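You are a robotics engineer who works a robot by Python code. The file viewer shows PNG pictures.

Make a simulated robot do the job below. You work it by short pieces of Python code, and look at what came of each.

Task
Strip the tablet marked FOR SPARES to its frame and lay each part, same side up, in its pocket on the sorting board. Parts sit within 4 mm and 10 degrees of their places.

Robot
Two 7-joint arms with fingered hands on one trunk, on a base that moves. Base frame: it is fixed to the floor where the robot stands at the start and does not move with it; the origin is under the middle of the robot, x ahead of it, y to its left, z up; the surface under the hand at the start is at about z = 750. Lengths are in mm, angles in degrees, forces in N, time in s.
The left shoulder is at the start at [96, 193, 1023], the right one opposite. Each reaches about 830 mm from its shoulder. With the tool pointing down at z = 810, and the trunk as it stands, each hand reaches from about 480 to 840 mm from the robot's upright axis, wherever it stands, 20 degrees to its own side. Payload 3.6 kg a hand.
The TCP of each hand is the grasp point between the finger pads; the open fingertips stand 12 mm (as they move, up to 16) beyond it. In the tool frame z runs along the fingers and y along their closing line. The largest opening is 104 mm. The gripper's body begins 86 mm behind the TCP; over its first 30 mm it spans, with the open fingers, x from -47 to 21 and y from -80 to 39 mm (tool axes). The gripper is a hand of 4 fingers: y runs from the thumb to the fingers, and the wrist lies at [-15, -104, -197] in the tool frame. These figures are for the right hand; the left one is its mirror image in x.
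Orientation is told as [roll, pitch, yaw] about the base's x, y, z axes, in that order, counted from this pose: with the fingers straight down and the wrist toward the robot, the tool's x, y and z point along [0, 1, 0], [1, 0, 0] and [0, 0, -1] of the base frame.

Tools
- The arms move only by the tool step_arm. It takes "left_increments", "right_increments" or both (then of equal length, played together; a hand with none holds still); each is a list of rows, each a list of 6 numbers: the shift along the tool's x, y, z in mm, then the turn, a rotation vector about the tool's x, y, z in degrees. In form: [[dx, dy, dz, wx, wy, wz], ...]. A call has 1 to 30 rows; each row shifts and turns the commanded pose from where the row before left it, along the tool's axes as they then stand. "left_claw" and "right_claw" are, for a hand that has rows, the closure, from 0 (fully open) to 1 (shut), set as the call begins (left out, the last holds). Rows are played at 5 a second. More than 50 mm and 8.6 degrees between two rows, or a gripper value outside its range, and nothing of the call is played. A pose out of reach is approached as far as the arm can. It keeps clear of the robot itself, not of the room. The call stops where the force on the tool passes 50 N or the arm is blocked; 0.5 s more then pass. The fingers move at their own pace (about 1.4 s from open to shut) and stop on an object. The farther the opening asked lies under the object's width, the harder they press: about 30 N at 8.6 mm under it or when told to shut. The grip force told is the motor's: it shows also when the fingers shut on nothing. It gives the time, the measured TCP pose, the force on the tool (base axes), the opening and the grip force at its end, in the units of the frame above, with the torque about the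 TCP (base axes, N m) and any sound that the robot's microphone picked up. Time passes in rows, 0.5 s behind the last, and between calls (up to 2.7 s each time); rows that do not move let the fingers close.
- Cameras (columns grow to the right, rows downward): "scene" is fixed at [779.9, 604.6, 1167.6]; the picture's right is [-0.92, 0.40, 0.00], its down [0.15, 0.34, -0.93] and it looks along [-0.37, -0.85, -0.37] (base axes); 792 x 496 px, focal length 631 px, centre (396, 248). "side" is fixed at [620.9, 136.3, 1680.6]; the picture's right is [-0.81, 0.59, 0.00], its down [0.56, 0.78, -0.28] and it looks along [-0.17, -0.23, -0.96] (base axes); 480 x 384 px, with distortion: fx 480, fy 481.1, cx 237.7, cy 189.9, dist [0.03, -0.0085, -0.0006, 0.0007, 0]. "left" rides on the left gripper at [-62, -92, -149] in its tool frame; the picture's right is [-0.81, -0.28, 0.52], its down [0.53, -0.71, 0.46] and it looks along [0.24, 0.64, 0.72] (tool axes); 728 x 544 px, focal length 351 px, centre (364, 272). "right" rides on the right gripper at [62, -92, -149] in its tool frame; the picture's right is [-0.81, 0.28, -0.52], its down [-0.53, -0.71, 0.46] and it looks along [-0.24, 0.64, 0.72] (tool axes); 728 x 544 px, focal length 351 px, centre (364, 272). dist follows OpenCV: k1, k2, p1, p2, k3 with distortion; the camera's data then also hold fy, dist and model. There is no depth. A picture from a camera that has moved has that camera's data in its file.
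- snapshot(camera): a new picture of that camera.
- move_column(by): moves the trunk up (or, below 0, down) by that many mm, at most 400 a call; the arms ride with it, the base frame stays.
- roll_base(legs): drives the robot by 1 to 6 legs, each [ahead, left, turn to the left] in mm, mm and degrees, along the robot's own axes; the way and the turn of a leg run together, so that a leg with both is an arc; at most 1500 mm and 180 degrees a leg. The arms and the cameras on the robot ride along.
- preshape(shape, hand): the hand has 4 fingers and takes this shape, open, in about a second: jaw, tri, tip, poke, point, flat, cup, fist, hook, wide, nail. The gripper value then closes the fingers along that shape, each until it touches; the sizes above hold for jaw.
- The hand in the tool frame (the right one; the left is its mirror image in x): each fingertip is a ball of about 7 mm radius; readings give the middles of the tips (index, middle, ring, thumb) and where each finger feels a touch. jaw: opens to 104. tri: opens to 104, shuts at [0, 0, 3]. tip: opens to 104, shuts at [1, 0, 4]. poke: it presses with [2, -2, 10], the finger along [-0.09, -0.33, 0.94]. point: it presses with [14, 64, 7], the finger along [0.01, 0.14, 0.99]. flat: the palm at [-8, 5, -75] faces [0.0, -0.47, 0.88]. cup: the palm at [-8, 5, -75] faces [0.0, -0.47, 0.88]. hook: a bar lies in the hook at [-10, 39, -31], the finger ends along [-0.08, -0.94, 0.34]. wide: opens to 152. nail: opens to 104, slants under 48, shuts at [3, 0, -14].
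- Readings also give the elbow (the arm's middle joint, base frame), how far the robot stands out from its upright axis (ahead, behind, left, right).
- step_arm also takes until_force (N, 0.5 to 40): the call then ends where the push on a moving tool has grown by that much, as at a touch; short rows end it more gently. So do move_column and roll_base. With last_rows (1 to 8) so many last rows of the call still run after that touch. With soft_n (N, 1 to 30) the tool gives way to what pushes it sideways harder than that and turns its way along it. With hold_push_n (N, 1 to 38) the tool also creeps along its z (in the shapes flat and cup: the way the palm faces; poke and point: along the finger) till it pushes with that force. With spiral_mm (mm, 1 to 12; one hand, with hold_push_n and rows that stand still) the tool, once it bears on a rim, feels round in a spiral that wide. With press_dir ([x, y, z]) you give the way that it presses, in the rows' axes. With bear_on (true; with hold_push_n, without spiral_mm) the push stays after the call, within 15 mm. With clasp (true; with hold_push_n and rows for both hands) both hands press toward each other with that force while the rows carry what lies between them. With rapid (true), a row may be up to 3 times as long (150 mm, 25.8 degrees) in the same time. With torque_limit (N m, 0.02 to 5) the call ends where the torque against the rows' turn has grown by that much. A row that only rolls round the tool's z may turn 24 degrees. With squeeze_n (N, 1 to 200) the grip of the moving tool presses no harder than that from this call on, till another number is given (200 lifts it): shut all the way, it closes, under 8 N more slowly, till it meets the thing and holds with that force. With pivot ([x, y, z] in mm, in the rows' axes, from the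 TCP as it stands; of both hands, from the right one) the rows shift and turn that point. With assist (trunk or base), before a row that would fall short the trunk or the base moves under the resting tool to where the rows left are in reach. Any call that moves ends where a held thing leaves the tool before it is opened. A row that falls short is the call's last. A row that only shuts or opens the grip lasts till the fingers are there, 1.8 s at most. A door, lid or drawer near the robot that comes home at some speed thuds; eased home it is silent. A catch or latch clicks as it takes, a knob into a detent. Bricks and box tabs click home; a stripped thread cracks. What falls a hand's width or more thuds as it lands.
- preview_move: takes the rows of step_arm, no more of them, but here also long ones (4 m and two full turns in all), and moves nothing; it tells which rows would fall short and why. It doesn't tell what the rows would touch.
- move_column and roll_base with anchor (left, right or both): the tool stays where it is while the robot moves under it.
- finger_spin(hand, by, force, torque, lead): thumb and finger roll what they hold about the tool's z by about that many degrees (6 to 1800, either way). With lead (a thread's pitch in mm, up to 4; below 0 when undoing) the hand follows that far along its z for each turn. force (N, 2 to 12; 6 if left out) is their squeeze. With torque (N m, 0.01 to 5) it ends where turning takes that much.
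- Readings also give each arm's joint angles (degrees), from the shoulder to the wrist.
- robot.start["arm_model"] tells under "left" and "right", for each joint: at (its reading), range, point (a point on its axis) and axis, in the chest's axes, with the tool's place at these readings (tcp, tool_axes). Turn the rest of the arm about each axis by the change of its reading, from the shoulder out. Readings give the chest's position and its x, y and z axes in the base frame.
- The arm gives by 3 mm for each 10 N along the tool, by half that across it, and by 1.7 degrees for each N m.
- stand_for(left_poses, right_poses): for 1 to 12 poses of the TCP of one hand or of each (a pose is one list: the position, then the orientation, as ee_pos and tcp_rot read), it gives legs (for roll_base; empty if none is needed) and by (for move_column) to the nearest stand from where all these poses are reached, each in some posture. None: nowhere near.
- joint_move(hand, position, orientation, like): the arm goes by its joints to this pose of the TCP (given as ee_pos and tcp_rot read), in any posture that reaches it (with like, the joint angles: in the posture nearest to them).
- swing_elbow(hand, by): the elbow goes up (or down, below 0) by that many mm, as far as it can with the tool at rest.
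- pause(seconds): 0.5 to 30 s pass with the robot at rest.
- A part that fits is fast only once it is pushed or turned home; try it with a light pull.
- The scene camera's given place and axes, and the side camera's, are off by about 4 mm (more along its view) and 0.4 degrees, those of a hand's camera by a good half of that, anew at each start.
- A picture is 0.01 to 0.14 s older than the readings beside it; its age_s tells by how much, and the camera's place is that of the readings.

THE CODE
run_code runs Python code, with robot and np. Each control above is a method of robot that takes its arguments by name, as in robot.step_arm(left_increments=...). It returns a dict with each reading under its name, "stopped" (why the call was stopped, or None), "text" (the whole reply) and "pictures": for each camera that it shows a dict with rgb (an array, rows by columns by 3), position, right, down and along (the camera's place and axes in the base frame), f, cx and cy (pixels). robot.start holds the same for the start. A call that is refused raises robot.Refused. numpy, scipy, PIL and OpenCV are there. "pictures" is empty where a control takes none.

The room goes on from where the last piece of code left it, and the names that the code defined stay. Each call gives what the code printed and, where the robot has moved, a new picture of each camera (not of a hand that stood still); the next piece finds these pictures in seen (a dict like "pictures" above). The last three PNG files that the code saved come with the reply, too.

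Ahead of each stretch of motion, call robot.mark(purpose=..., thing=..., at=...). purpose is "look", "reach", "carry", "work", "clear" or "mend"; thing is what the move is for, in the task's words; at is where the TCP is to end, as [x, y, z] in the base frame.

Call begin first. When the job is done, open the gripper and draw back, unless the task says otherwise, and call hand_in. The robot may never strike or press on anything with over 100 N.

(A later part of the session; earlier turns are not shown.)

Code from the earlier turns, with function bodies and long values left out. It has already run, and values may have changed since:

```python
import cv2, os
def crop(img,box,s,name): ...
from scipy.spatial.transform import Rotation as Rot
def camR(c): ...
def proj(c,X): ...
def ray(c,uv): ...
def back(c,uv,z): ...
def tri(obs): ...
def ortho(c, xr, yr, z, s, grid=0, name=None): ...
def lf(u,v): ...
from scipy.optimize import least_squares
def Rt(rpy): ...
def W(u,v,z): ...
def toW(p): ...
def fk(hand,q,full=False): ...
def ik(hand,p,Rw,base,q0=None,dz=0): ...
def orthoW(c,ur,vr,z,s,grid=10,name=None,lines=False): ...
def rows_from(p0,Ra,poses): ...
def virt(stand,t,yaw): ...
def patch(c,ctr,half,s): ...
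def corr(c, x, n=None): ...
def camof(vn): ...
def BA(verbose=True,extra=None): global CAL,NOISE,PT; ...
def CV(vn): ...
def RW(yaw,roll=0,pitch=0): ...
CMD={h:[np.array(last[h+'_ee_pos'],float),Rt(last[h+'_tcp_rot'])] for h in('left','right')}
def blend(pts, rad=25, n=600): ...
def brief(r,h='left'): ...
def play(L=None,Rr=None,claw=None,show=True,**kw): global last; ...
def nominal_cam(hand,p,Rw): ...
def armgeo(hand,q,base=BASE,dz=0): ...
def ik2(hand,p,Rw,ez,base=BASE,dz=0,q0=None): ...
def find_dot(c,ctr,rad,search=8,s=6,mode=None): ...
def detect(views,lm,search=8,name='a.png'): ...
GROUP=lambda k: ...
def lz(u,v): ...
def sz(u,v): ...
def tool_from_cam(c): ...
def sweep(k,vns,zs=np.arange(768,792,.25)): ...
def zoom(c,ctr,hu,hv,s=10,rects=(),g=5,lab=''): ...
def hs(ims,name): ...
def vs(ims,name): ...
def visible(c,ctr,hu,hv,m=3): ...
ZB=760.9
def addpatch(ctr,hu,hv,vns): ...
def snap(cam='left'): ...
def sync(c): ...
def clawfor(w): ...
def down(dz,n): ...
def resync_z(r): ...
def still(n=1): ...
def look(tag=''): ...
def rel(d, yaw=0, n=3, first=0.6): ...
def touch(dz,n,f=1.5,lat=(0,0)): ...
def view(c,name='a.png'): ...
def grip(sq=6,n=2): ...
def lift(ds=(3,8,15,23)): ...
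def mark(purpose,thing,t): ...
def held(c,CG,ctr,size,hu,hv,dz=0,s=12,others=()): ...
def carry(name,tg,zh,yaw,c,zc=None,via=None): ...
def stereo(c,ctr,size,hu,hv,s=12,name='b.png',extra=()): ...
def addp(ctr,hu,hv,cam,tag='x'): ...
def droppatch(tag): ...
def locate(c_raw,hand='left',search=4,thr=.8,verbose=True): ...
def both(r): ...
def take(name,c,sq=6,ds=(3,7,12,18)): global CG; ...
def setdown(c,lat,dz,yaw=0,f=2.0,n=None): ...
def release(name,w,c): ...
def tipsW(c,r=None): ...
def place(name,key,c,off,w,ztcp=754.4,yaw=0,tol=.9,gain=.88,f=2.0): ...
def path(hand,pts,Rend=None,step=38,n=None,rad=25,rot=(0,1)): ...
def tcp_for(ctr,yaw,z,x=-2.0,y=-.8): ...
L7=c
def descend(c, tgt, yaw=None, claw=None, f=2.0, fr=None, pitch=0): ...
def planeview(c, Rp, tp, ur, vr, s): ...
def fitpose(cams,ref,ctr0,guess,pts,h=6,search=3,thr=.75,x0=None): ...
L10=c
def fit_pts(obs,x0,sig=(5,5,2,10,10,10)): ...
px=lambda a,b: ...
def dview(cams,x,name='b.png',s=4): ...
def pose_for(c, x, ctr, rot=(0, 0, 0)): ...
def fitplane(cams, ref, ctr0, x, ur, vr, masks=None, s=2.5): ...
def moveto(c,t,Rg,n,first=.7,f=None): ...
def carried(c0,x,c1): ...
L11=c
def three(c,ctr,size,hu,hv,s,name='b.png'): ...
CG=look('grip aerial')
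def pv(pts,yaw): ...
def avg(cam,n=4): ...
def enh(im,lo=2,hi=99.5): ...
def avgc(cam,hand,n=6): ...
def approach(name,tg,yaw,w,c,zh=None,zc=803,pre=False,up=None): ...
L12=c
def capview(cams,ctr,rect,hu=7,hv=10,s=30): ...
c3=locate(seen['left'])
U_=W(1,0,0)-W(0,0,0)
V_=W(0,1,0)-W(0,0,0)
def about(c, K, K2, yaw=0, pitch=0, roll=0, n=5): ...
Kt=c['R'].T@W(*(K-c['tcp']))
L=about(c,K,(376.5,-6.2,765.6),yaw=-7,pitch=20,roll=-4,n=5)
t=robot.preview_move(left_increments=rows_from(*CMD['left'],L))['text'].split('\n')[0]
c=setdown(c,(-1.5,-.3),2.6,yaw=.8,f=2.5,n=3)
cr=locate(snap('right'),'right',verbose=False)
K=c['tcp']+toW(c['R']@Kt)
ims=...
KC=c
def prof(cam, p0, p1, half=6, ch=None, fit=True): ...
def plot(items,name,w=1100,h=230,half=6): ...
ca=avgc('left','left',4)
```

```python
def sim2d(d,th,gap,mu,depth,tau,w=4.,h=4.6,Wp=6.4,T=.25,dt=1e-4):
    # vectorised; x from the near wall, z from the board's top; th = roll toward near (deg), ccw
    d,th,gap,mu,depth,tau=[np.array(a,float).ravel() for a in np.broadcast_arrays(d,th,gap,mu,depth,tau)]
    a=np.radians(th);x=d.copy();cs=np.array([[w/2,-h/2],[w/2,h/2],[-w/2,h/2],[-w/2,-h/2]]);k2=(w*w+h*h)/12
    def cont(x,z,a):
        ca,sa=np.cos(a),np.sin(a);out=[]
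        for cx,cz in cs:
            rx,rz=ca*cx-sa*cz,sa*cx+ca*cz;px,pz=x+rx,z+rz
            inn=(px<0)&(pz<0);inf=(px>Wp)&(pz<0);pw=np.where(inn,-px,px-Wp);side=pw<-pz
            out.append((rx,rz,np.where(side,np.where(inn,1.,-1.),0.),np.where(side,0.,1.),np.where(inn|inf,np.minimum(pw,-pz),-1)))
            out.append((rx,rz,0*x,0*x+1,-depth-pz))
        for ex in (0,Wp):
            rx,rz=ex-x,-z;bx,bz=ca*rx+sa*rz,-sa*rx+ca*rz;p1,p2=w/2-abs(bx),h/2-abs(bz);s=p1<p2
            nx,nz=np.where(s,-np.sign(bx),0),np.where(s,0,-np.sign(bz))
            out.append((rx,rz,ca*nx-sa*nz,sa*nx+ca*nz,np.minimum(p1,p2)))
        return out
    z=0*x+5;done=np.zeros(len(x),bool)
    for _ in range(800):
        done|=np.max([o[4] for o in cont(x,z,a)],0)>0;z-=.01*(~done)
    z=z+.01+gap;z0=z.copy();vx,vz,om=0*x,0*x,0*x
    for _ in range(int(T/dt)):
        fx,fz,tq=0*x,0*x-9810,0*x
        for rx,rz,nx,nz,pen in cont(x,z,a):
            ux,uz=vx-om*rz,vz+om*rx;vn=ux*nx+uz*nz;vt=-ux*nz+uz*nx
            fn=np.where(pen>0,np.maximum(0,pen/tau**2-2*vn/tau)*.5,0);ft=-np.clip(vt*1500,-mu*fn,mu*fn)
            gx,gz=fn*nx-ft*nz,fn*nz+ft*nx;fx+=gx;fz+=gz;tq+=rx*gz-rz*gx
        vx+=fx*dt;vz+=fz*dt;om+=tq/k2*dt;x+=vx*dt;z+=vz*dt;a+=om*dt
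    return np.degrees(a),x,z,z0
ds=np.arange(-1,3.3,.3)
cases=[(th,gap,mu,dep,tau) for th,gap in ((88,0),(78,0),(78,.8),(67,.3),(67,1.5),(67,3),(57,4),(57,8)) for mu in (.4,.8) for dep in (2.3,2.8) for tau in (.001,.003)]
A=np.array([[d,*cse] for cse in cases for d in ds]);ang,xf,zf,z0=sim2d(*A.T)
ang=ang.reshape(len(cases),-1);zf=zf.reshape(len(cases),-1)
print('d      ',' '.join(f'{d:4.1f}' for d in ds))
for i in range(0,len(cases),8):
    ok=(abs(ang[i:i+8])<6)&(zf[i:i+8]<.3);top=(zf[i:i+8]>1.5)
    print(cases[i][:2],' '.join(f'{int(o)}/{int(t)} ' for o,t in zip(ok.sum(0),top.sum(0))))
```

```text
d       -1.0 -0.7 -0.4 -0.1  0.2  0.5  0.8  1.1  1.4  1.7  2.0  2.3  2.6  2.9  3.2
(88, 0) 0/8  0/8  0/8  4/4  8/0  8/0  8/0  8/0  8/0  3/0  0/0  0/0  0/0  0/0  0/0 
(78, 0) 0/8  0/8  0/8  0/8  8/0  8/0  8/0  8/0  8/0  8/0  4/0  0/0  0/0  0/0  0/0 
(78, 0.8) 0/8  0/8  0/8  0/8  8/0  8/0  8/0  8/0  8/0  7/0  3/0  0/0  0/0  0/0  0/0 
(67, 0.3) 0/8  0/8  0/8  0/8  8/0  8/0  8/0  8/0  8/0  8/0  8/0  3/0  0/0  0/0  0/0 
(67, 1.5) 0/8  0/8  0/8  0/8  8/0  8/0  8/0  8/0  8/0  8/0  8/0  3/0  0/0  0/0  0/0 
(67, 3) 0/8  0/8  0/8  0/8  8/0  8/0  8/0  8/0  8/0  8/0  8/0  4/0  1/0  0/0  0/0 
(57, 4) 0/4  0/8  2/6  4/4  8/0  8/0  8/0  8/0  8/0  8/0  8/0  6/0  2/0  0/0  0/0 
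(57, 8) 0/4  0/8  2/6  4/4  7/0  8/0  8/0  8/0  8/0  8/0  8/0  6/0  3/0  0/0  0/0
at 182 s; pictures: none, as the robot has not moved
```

```python
c=KC;sync(c)
K=np.array([375.85,-6.35,766.5]);Kt=c['R'].T@W(*(K-c['tcp']));print(Kt)
L=about(c,K,(374.9,-6.2,765.6),yaw=8.5,n=4)
mark('mend','key',toW(L[-1][0]))
r=play(L,until_force=5);c=look('turn key');cr=locate(snap('right'),'right',verbose=False)
K=c['tcp']+toW(c['R']@Kt);print('K',K.round(2),[((K[:2]-[0,11]-toW(x['position'])[:2])/(x['position'][2]-K[2])).round(2) for x in (c,cr)])
def kv(z,rect=(377.1,-6.2,6.4,28.4),vs_=(-15,3)):
    ims=capview([('left',c),('right',cr)],(376,vs_[0],z),rect)+capview([('left +v',c),('right +v',cr)],(376,vs_[1],z),rect)
    vs([hs(ims[:2],None),hs(ims[2:],None)],'b.png')
kv(ZB);view(c)
```

```text
[-1.2134988  -0.8267866  -5.92454409]
t 183.5 tcpW [372.4  -4.8 761.3] cmdW [373.5  -5.6 759.7] rot [-4.3, 20.1, -32.7] F [-0.7  1.7  3. ] w 0.0 grip 4.9 tips [-3.8, 6.1, -14.8] [-1.7, -7.7, -15.0] stop None
   > left_touch: [[-0.2, 1.0, -7.3], -, -, [1.8, -3.6, -8.3]]
   > left joints allow a turn about the tool's z of: [150.0, -70.0]
locate: 14 patches rms 0.08 shift [-0.63  1.65 -1.01] TCP [373.76  -5.08 760.48] rpy [-4.38, 20.04, 8.35] cmd [373.51  -5.62 759.68]
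K [375.13  -5.65 766.4 ] [array([0.18, 0.26]), array([0.21, 0.36])]
at 184 s; pictures: scene, left, side, b.png, a.png
```

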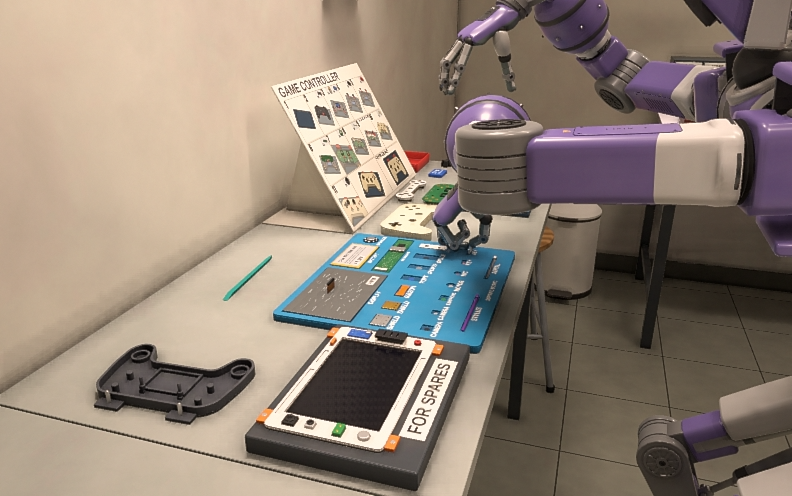

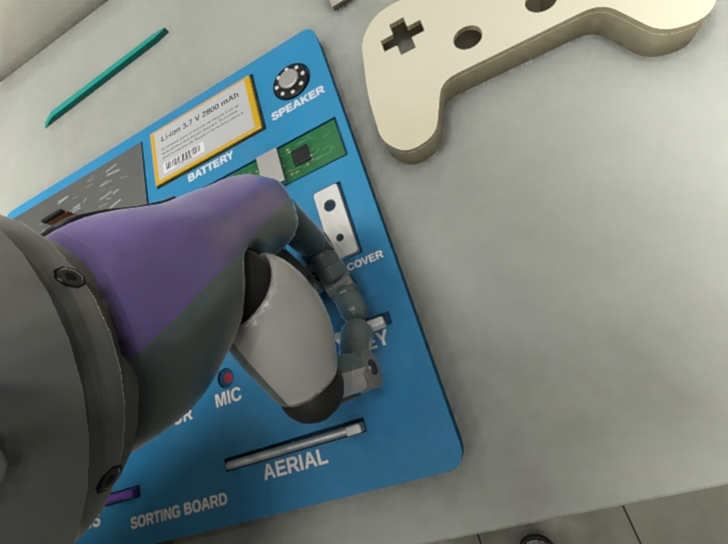

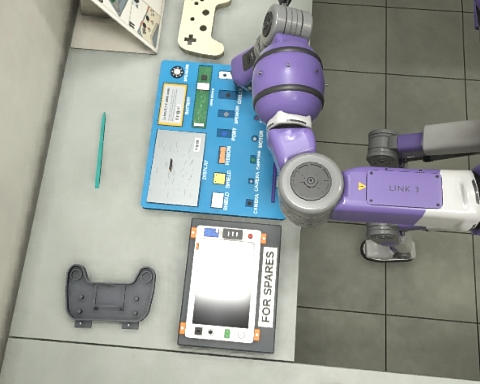

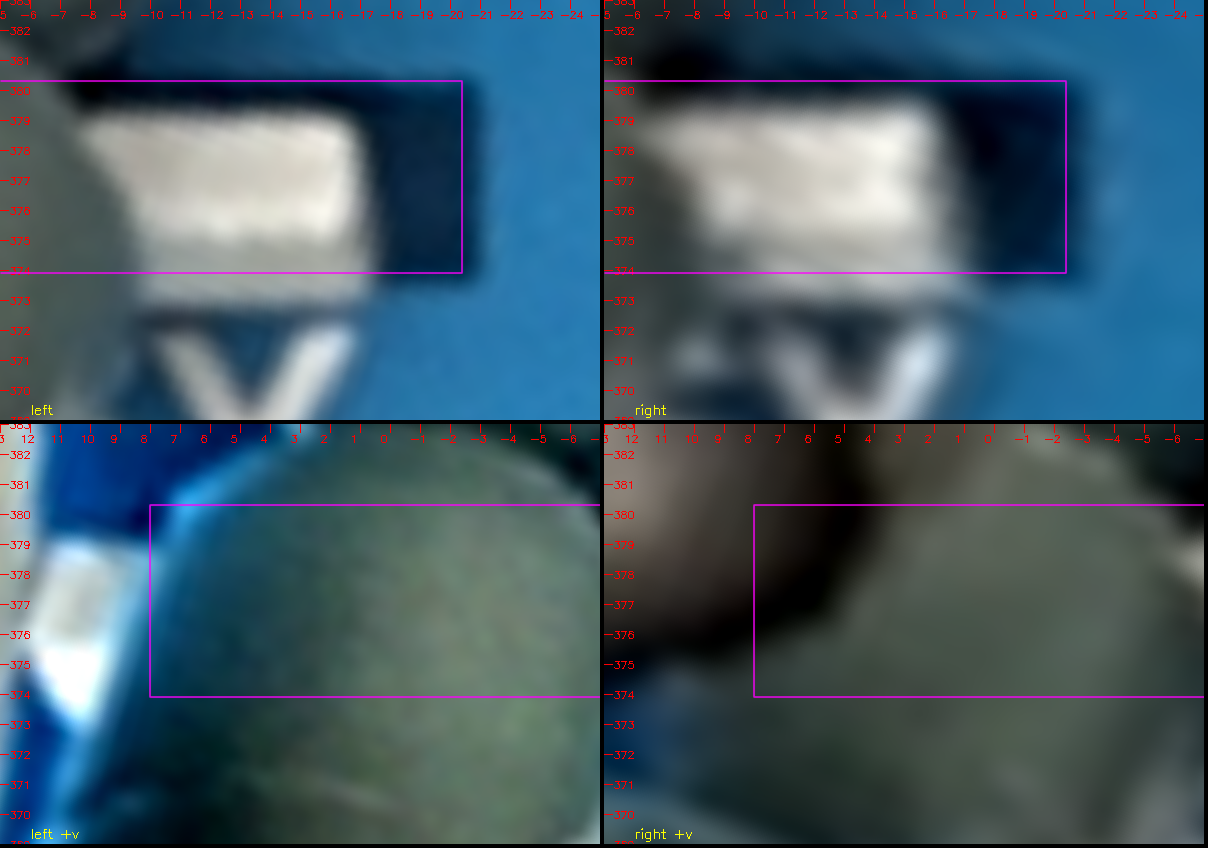

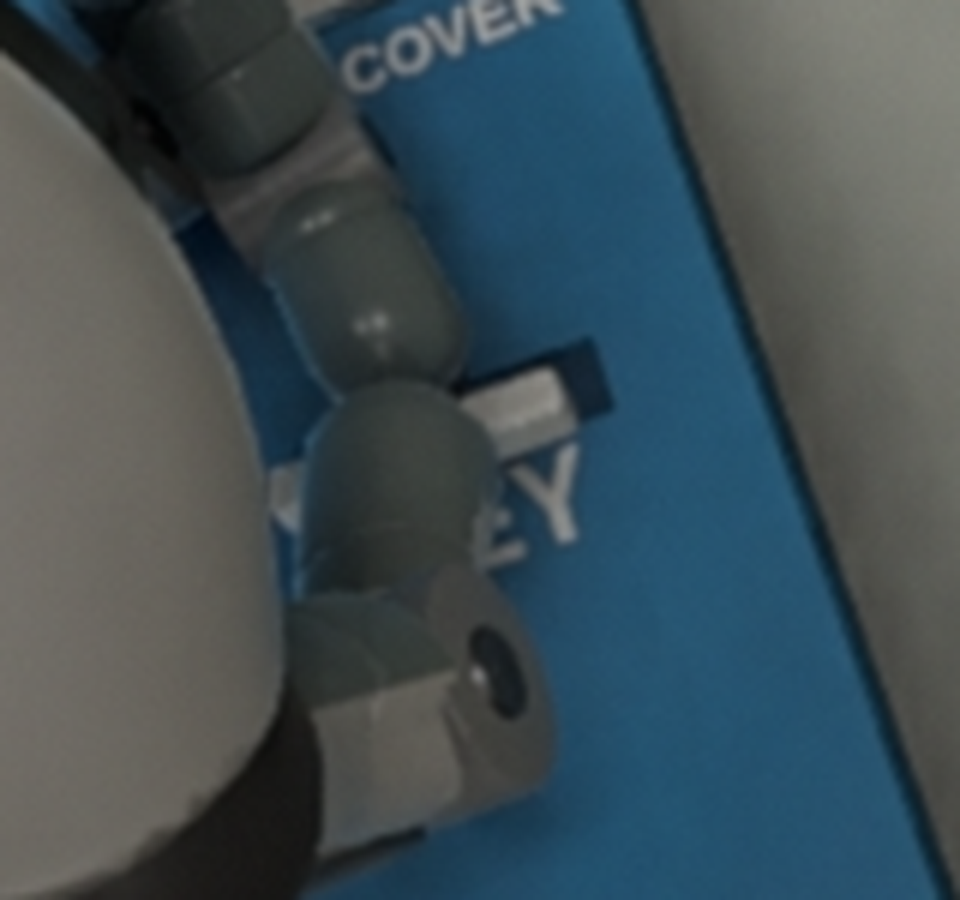

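```python
ca=avgc('left','left',4)
plot([('held now',prof(ca,(375.1,-12,766.4),(375.1,-17.3,766.4),fit=False)),
      ('key2 CG',prof(CG,(468.9,361,777.5),(468.9,369.5,777.5),half=8,fit=False)),
      ('key2 L10',prof(L10,(468.2,361.5,778),(468.2,371,778),half=8,fit=False)),
      ('key1 L7',prof(L7,(468.2,388,778),(468.2,409,778),half=8,fit=False)),
      ('key2 pocket',prof(ca,(377,34,ZB),(377,37,ZB),fit=False))],'b.png',half=6,h=200)
```

```text
at 184 s; pictures: b.png
```

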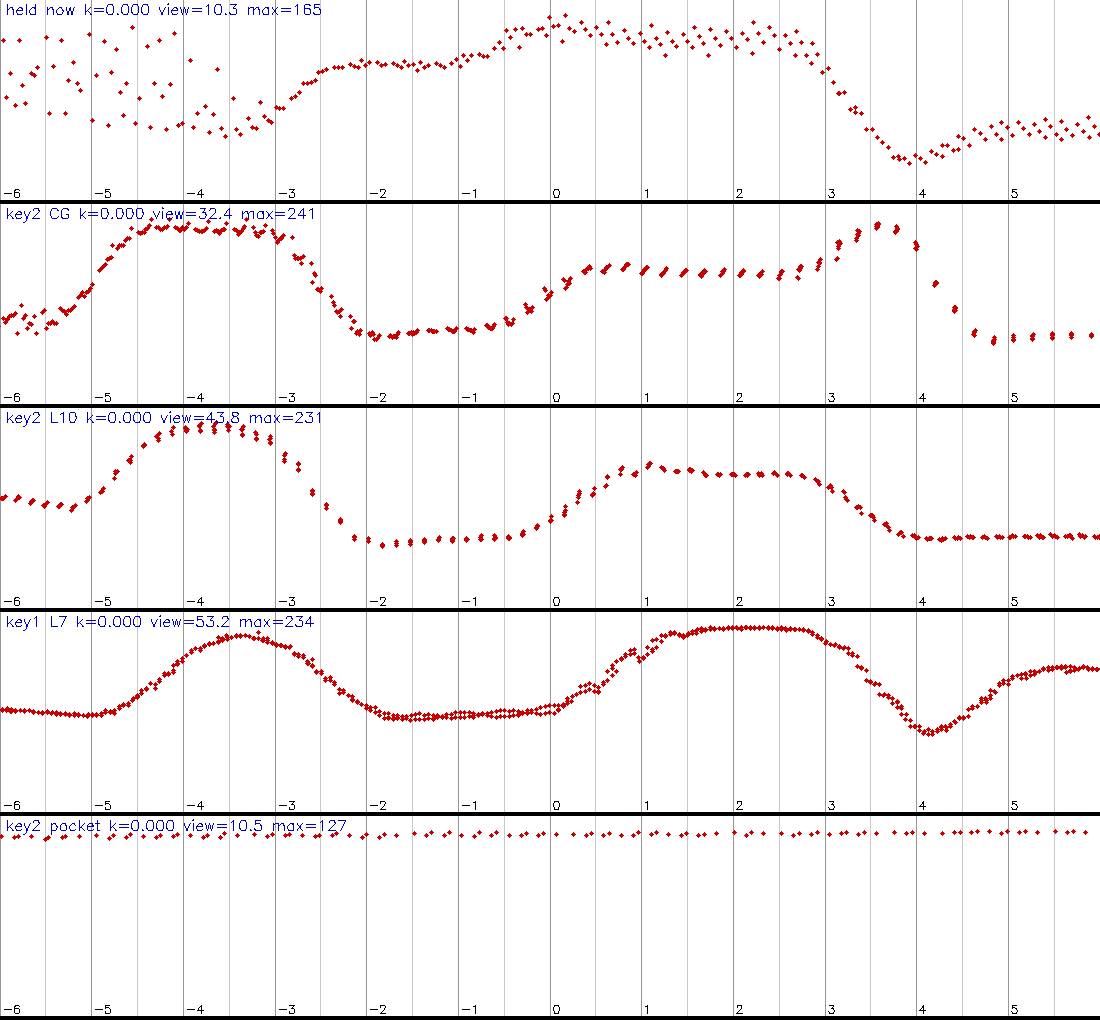

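```python
from scipy.ndimage import gaussian_filter1d as gf
GS=np.arange(-12,12,.02)
def model(s,edges,lev,sig,gam,k,sig2,slopes=None):
    L=np.zeros_like(GS)+lev[0]**gam
    for e,a,b in zip(edges,lev[:-1],lev[1:]): L+=(b**gam-a**gam)*np.clip((GS-e)/.02+.5,0,1)
    I=np.maximum(gf(L,sig/.02,mode='nearest'),1e-6)**(1/gam);I=I+k*(I-gf(I,sig2/.02,mode='nearest'))
    return np.interp(s,GS,I)
def pxs(cam,p): # mm per pixel across v-lines
    P=W(*p);vw=P-cam['position'];vw-=V_*(vw@V_);vw/=np.linalg.norm(vw);sx=np.cross(V_,vw)
    a=proj(cam,np.array([P,P+sx,P+V_]));d=a[2]-a[0];d/=np.linalg.norm(d);return 1/abs((a[1]-a[0])@np.array([-d[1],d[0]]))
items=[]
for lab,cam,p0,p1 in (('rail L12',L12,(473.6,374,775.8),(473.6,382,775.8)),('rail CG',CG,(474,374,775.8),(474,381,775.8)),('rail L10',L10,(473.6,375,775.8),(473.6,383,775.8))):
    s,I,k,a=prof(cam,p0,p1,half=3,fit=True);sc_=pxs(cam,p0);m=abs(s)<2.6
    for gam in (1,1.5,2.2,3,None):
        f=lambda x:model(s[m],[x[0]],x[1:3],x[3],gam or x[6],x[4],x[5])-I[m]
        r_=least_squares(f,[0,220,70,.35,.3,.6,2],bounds=([-2,1,1,.1,0,.3,.5],[2,300,300,1,3,2,5]))
        print(lab,'px',round(sc_,2),gam,'rms',round(np.sqrt(np.mean(r_.fun**2)),2),r_.x.round(2))
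    items.append((lab,(s,I,k,a)))
plot(items,'b.png',half=3)
```

```text
rail L12 px 0.52 1 rms 3.8 [  1.25 200.11  58.4    0.46   2.24   0.3    2.  ]
rail L12 px 0.52 1.5 rms 3.76 [  1.17 200.14  59.16   0.45   2.31   0.3    2.  ]
rail L12 px 0.52 2.2 rms 3.76 [  1.08 200.14  59.72   0.41   0.97   0.44   2.  ]
rail L12 px 0.52 3 rms 3.78 [  1.01 200.09  60.06   0.37   0.53   0.58   2.  ]
rail L12 px 0.52 None rms 3.76 [  1.14 200.16  59.41   0.45   2.3    0.3    1.72]
rail CG px 0.49 1 rms 4.05 [  0.9  236.35  69.06   0.4    1.54   0.3    2.  ]
rail CG px 0.49 1.5 rms 4.03 [  0.83 236.43  69.44   0.39   1.54   0.3    2.  ]
rail CG px 0.49 2.2 rms 4.05 [  0.76 236.38  69.91   0.34   0.49   0.5    2.  ]
rail CG px 0.49 3 rms 4.08 [  0.69 236.41  70.16   0.32   0.39   0.55   2.  ]
rail CG px 0.49 None rms 4.03 [  0.83 236.43  69.45   0.39   1.54   0.3    1.51]
rail L10 px 0.57 1 rms 2.43 [  0.98 225.31  76.23   0.48   2.45   0.3    2.  ]
rail L10 px 0.57 1.5 rms 2.36 [  0.9  225.37  76.81   0.47   2.51   0.3    2.  ]
rail L10 px 0.57 2.2 rms 2.35 [  0.82 225.33  77.34   0.42   0.79   0.5    2.  ]
rail L10 px 0.57 3 rms 2.37 [  0.75 225.22  77.83   0.39   0.45   0.67   2.  ]
rail L10 px 0.57 None rms 2.35 [  0.84 225.37  77.18   0.44   1.13   0.43   1.98]
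at 184 s; pictures: b.png
```

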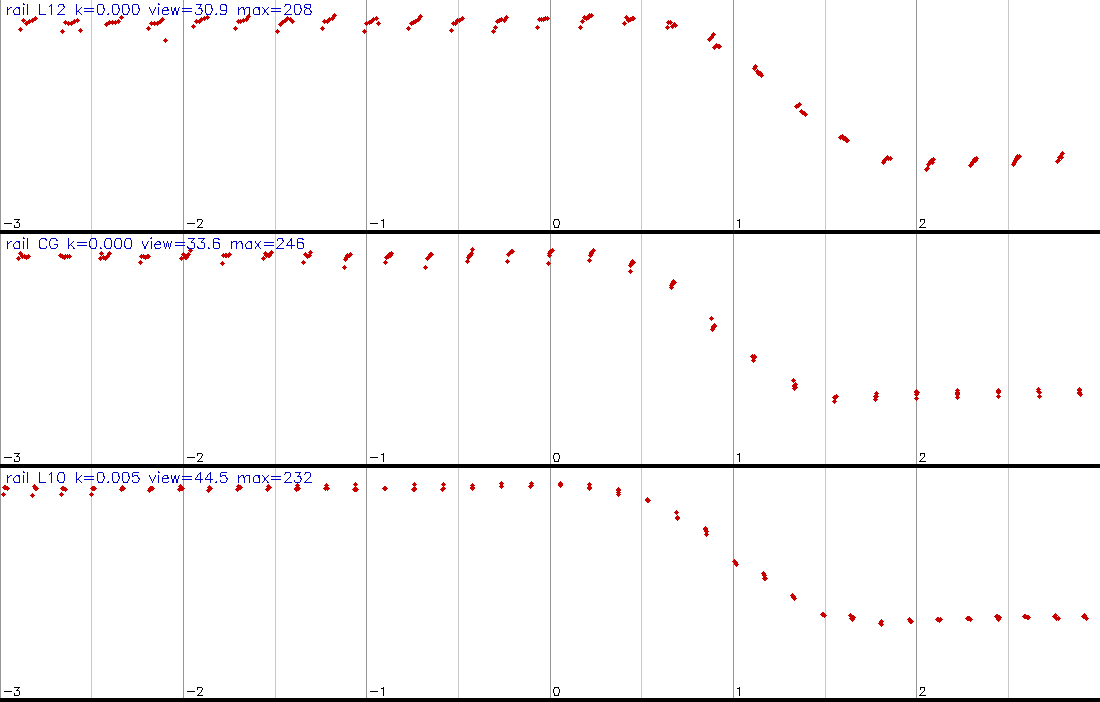

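```python
p,Rw=CMD['left'];mark('mend','key',(373.3,-5.5,760.5))
r=play([(p+W(-.3,-.3,.3),Rw),(p+W(-.5,-.5,.4),Rw)]);c=look('shift key');cr=locate(snap('right'),'right',verbose=False)
K=c['tcp']+toW(c['R']@Kt);print('K',K.round(2))
kv(ZB)
```

```text
t 184.1 tcpW [372.3  -5.4 761.3] cmdW [373.   -6.1 760.1] rot [-4.3, 19.9, -32.7] F [0.  1.5 3.2] w 0.0 grip 5.3 tips [-3.8, 6.1, -14.8] [-1.7, -7.7, -15.0] stop None
   > left_touch: [[-0.1, 1.3, -8.1], -, -, [1.9, -3.0, -8.6]]
   > left joints allow a turn about the tool's z of: [150.0, -70.0]
locate: 14 patches rms 0.08 shift [-0.69  2.34 -1.27] TCP [373.65  -5.53 760.57] rpy [-4.44, 20.06, 8.44] cmd [373.01  -6.12 760.08]
K [375.02  -6.08 766.49]
at 184 s; pictures: scene, side, b.png
```

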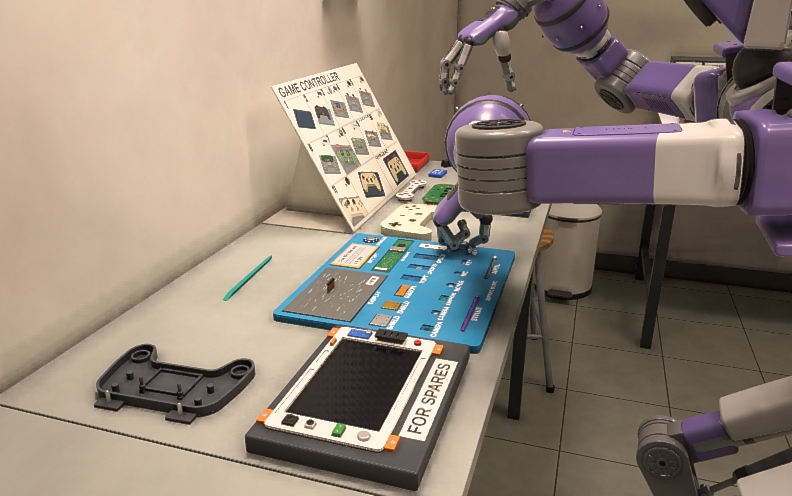

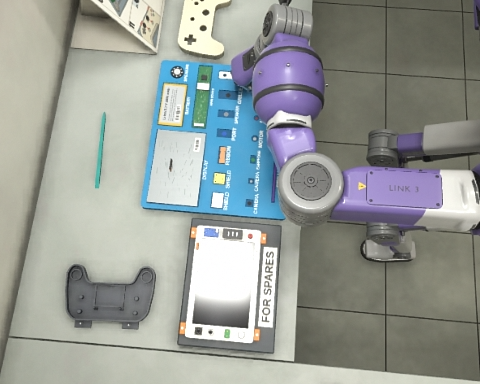

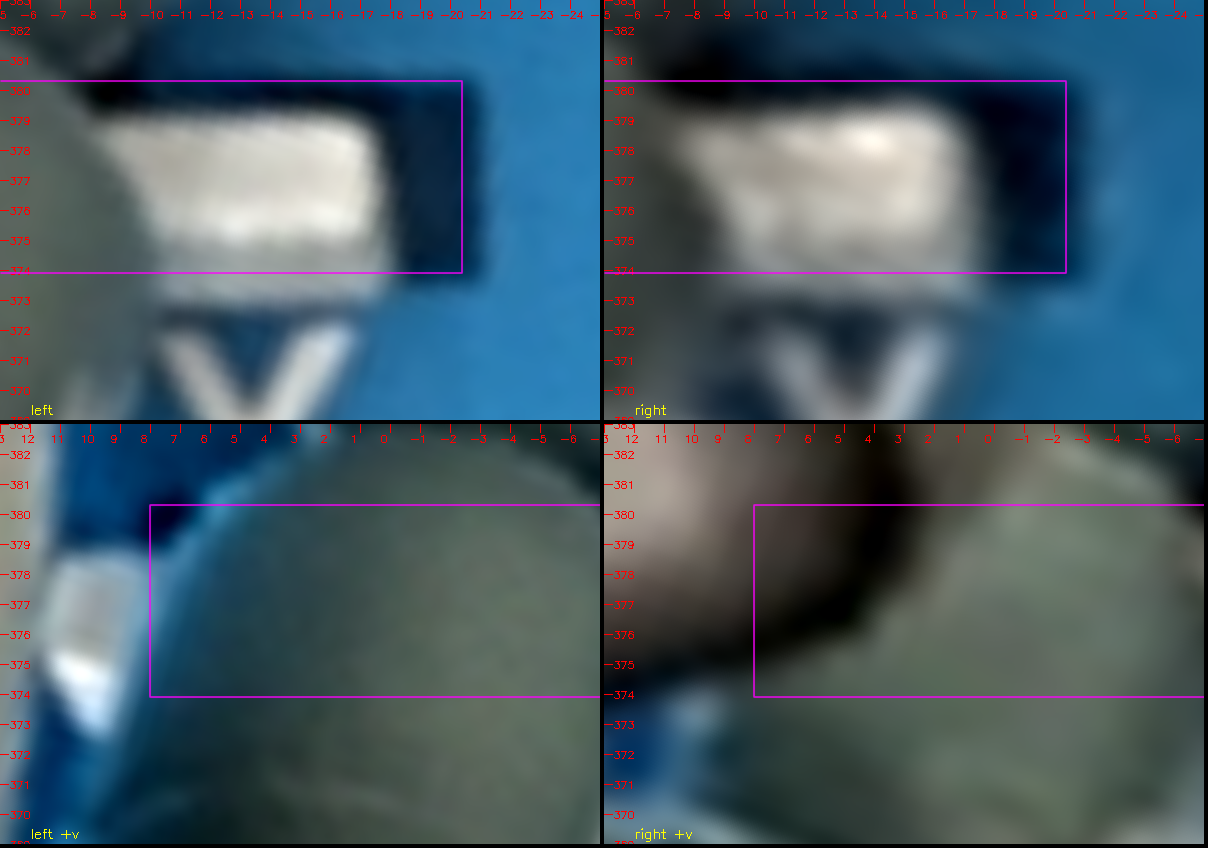

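```python
c=release('key',4.5,c);cr=locate(snap('right'),'right',verbose=False)
kv(ZB);view(c)
```

```text
t 185.1 tcpW [371.4  -6.5 761.5] cmdW [373.   -6.1 760.1] rot [-4.4, 20.0, -32.6] F [-0.8  1.3  3. ] w 2.8 grip 0.0 tips [-4.2, 7.2, -14.1] [-1.6, -10.0, -14.3] stop None
   > left_mean force: [0.76, 0.58, 2.73]
   > left_touch: [[-3.0, 26.1, -9.8], -, -, -]
   > left joints allow a turn about the tool's z of: [150.0, -70.0]
locate: 14 patches rms 0.1 shift [-0.71  2.01 -0.99] TCP [373.03  -5.87 760.48] rpy [-4.49, 20.1, 8.33] cmd [373.01  -6.12 760.08]
at 185 s; pictures: scene, left, side, b.png, a.png
```

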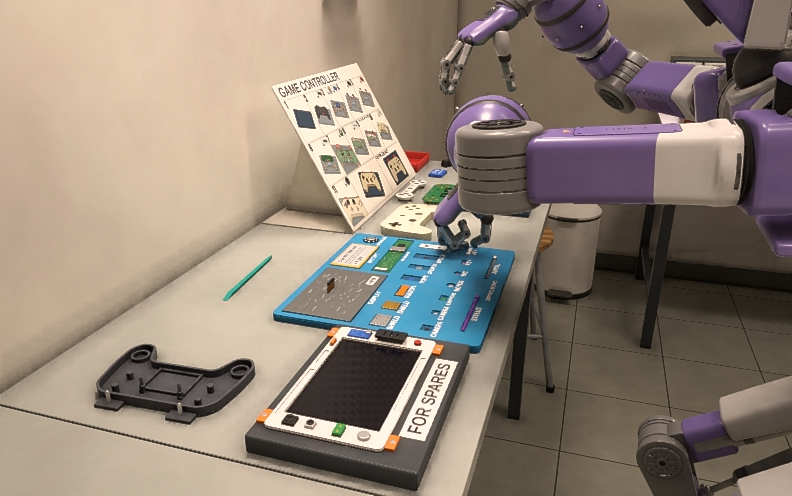

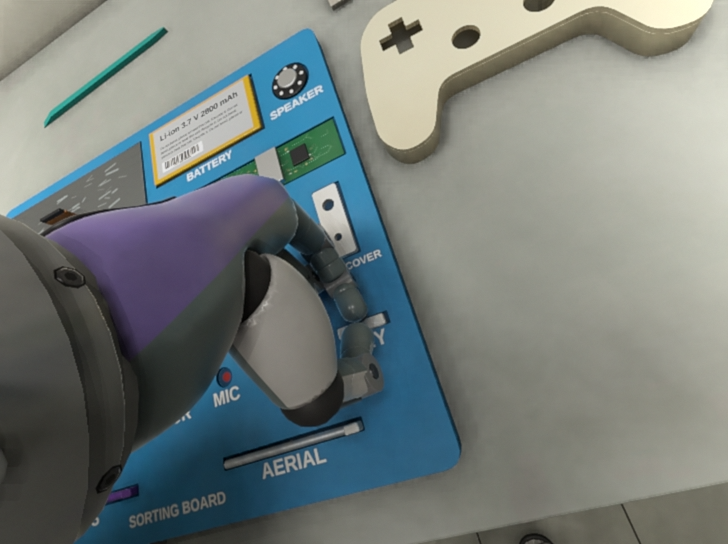

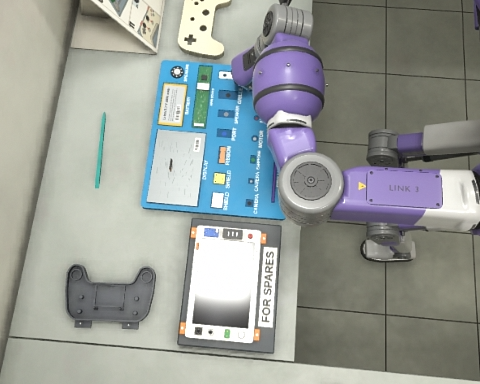

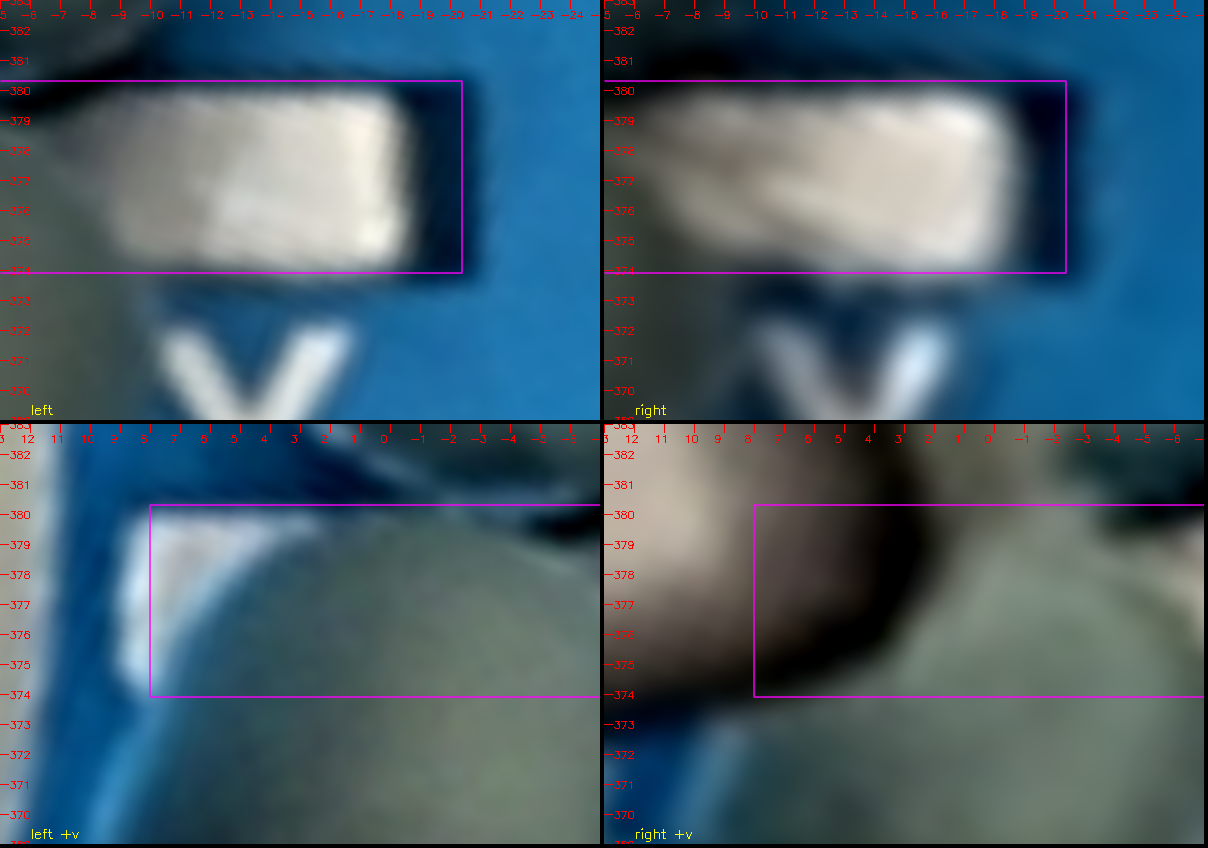

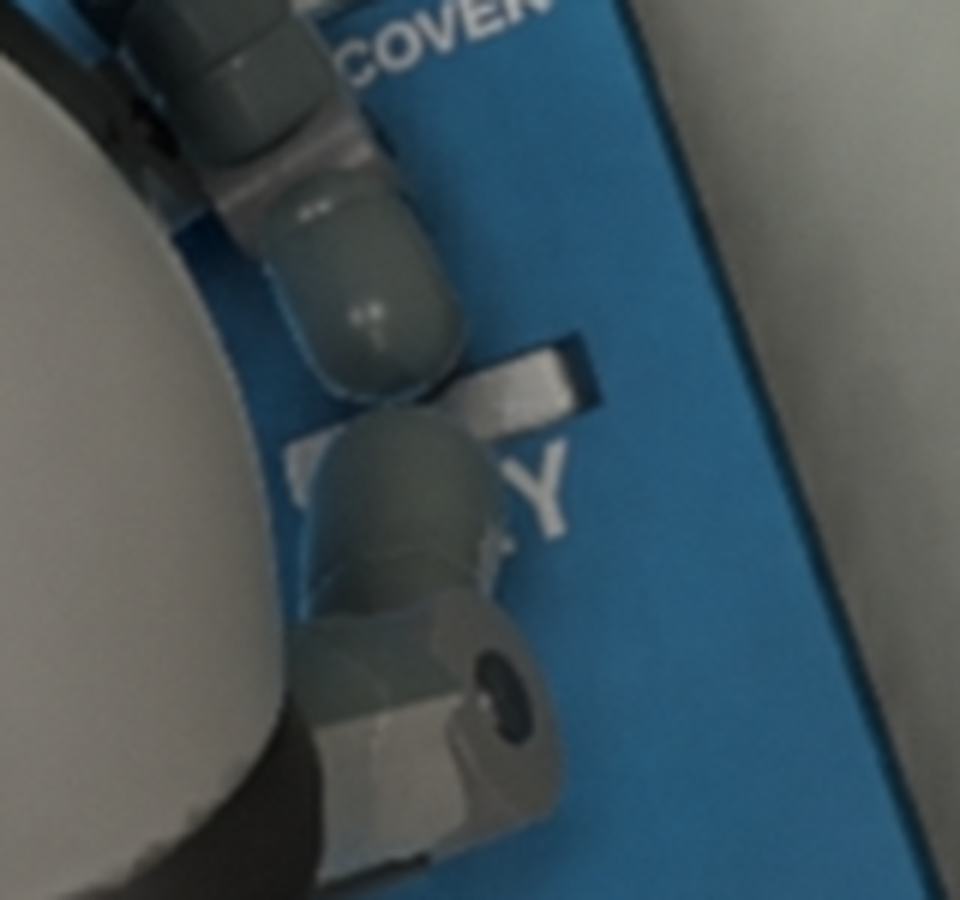

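```python
ca=avgc('left','left',6);cra=avgc('right','right',6);KD=ca
plot([('left -15..-18',prof(ca,(376.8,-14,762),(376.8,-17.6,762),fit=False)),
      ('left -10..-12',prof(ca,(376.8,-9.8,762),(376.8,-12,762),fit=False)),
      ('right',prof(cra,(376.8,-13,762),(376.8,-17.6,762),fit=False)),
      ('pocket end',prof(ca,(376.9,-19.4,ZB),(376.9,-20.3,ZB),fit=False))],'b.png',half=6,h=200)
px=proj(ca,W(376.8,-6,762)).round().astype(int);sub=ca['rgb'][px[1]-22:px[1]+22,px[0]-32:px[0]+36].astype(float)
cv2.imwrite('a.png',cv2.resize(np.clip((sub-15)*1.6,0,255).astype(np.uint8),None,fx=16,fy=16,interpolation=cv2.INTER_CUBIC)[...,::-1])
```

```text
at 185 s; pictures: b.png, a.png
```

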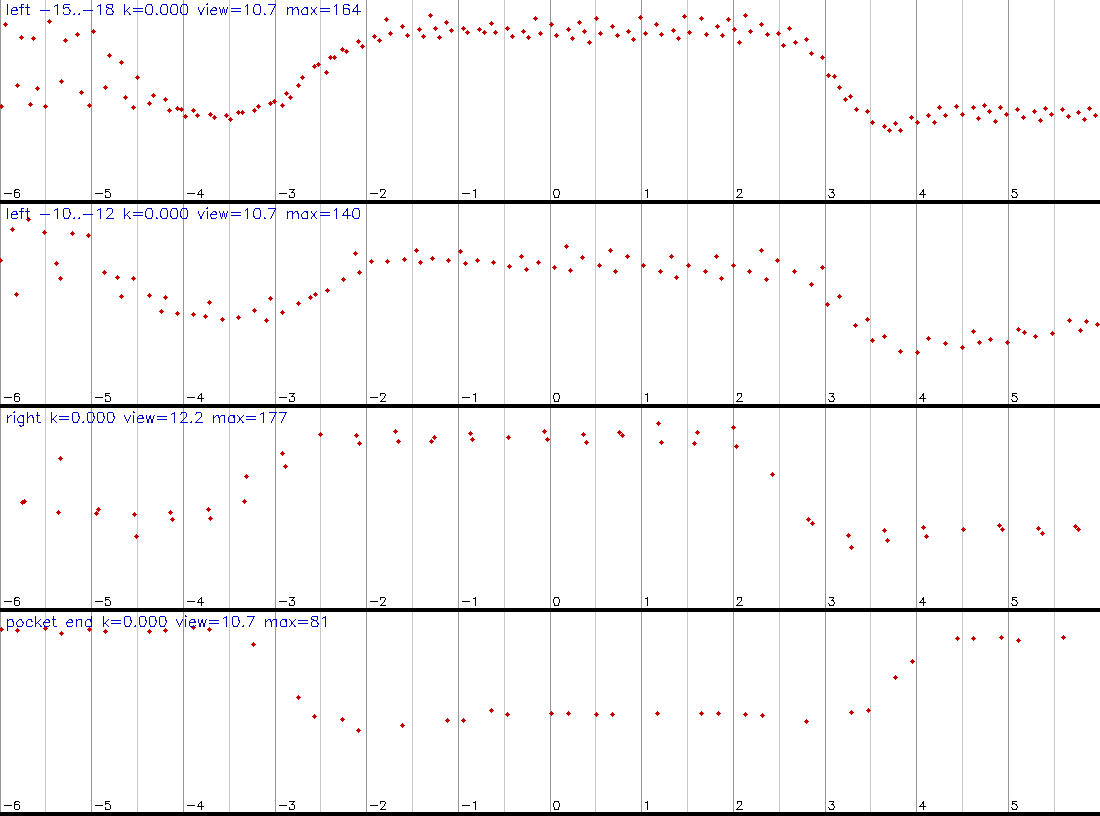

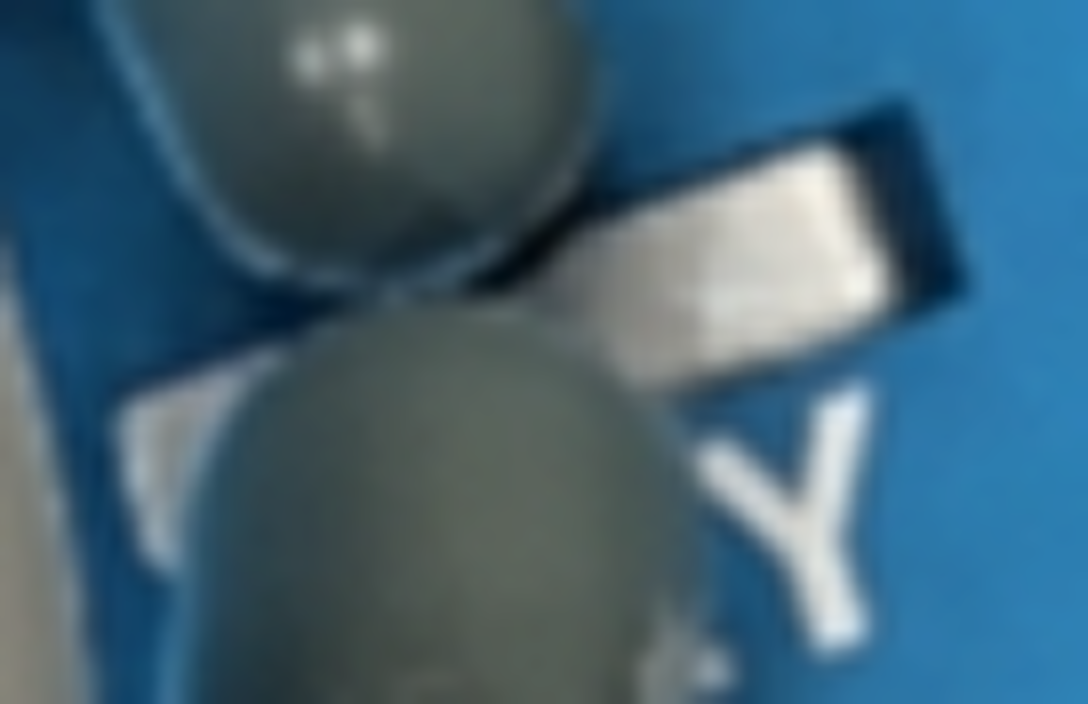

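```python
def table(ths,ds,w=4.,h=5.1,Wp=6.9):
    cases=[(th,gap,mu,dep,tau) for th,gap in ths for mu in (.4,.8) for dep in (2.5,2.9) for tau in (.001,.003)]
    A=np.array([[d,*cse] for cse in cases for d in ds]);ang,xf,zf,z0=sim2d(*A.T,w=w,h=h,Wp=Wp)
    ang=ang.reshape(len(cases),-1);zf=zf.reshape(len(cases),-1)
    print('d       ',' '.join(f'{d:5.1f}' for d in ds))
    for i in range(0,len(cases),8):
        a=ang[i:i+8];z=zf[i:i+8];ok=(abs(a)<6)&(z<.4);top=(z>1.5);ov=(a<-80)&(z<.4)
        print(str(cases[i][:2]).ljust(9),' '.join(f'{int(o)}/{int(t)}/{int(v)}' for o,t,v in zip(ok.sum(0),top.sum(0),ov.sum(0))))
table(((90,0),(90,1),(82,0),(82,1.5),(72,2),(-15,3),(40,1),(30,1),(20,1)),np.arange(-.4,4.2,.3))
```

```text
d         -0.4  -0.1   0.2   0.5   0.8   1.1   1.4   1.7   2.0   2.3   2.6   2.9   3.2   3.5   3.8   4.1
(90, 0)   0/8/0 4/4/0 8/0/0 8/0/0 8/0/0 8/0/0 8/0/0 5/0/0 1/0/0 0/0/0 0/0/0 0/0/0 0/0/0 0/0/0 0/0/0 0/0/0
(90, 1)   8/0/0 8/0/0 8/0/0 8/0/0 8/0/0 8/0/0 8/0/0 6/0/0 3/0/0 1/0/0 0/0/0 0/0/0 0/0/0 0/0/0 0/0/0 0/0/0
(82, 0)   0/8/0 0/8/0 8/0/0 8/0/0 8/0/0 8/0/0 8/0/0 8/0/0 4/0/0 0/0/0 0/0/0 0/0/0 0/0/0 0/0/0 0/0/0 0/0/0
(82, 1.5) 0/8/0 0/8/0 8/0/0 8/0/0 8/0/0 8/0/0 8/0/0 7/0/0 5/0/0 2/0/0 0/0/0 0/0/0 0/0/0 0/0/0 0/0/0 0/0/0
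(72, 2)   0/8/0 0/8/0 8/0/0 8/0/0 8/0/0 8/0/0 8/0/0 8/0/0 8/0/0 4/0/0 0/0/0 0/0/0 0/0/0 0/0/0 0/0/0 0/0/0
(-15, 3)  0/8/0 0/8/0 0/0/8 0/0/8 0/0/8 0/0/8 0/0/8 0/0/8 0/0/7 0/0/4 8/0/0 8/0/0 8/0/0 8/0/0 8/0/0 8/0/0
(40, 1)   0/4/0 8/0/0 6/0/0 8/0/0 8/0/0 8/0/0 8/0/0 8/0/0 8/0/0 4/0/0 0/0/0 0/0/0 0/0/0 0/0/0 0/0/0 0/0/0
(30, 1)   0/0/8 0/0/5 0/0/1 7/0/0 8/0/0 8/0/0 8/0/0 8/0/0 8/0/0 8/0/0 8/0/0 8/0/0 8/0/0 8/0/0 6/0/0 0/0/0
(20, 1)   0/0/8 0/0/8 0/0/8 0/0/5 0/0/1 8/0/0 8/0/0 8/0/0 8/0/0 8/0/0 8/0/0 8/0/0 8/0/0 8/0/0 8/0/0 8/0/0
at 185 s; pictures: none, as the robot has not moved
```

```python
sync(c);mark('mend','key',(377.8,-6.1,754.2))
p=c['tcp']
L=path('left',[W(p[0]+1.5,p[1],p[2]+2.5),W(377.4,-6.1,761.5),W(377.8,-6.1,758.5)],RW(7),rad=2,n=6,rot=(0,.95))
print(np.round(rows_from(*CMD['left'],L),1))
try: r=play(L,claw=clawfor(7.5))
except robot.Refused as e: print(e)
c=look('hover key');cr=locate(snap('right'),'right',verbose=False)
kv(762.1);view(c)
```

```text
[[-0.1  0.1 -0.8 -2.   0.5  0.2]
 [-0.5  1.3 -1.8 -6.1  1.4  0.6]
 [-0.4  2.3  1.2 -6.8  1.6  0.7]
 [-0.   0.5  1.5 -4.   0.9  0.4]
 [-0.   0.1  0.7 -1.   0.2  0.1]
 [-0.   0.   0.1  0.   0.   0. ]]
t 186.7 tcpW [376.4  -5.5 758.7] cmdW [377.8  -6.1 758.5] rot [0.3, 0.0, -34.2] F [ 0.2  0.1 -0.1] w 8.8 grip 0.0 tips [-2.9, 10.8, -13.0] [-2.4, -12.3, -14.7] stop None
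   > left joints allow a turn about the tool's z of: [190.0, -80.0]
locate: 11 patches rms 0.09 shift [-0.12  2.27 -0.72] TCP [377.4   -6.21 757.19] rpy [0.04, -0.11, 6.84] cmd [377.8  -6.1 758.5]
at 187 s; pictures: scene, left, side, b.png, a.png
```

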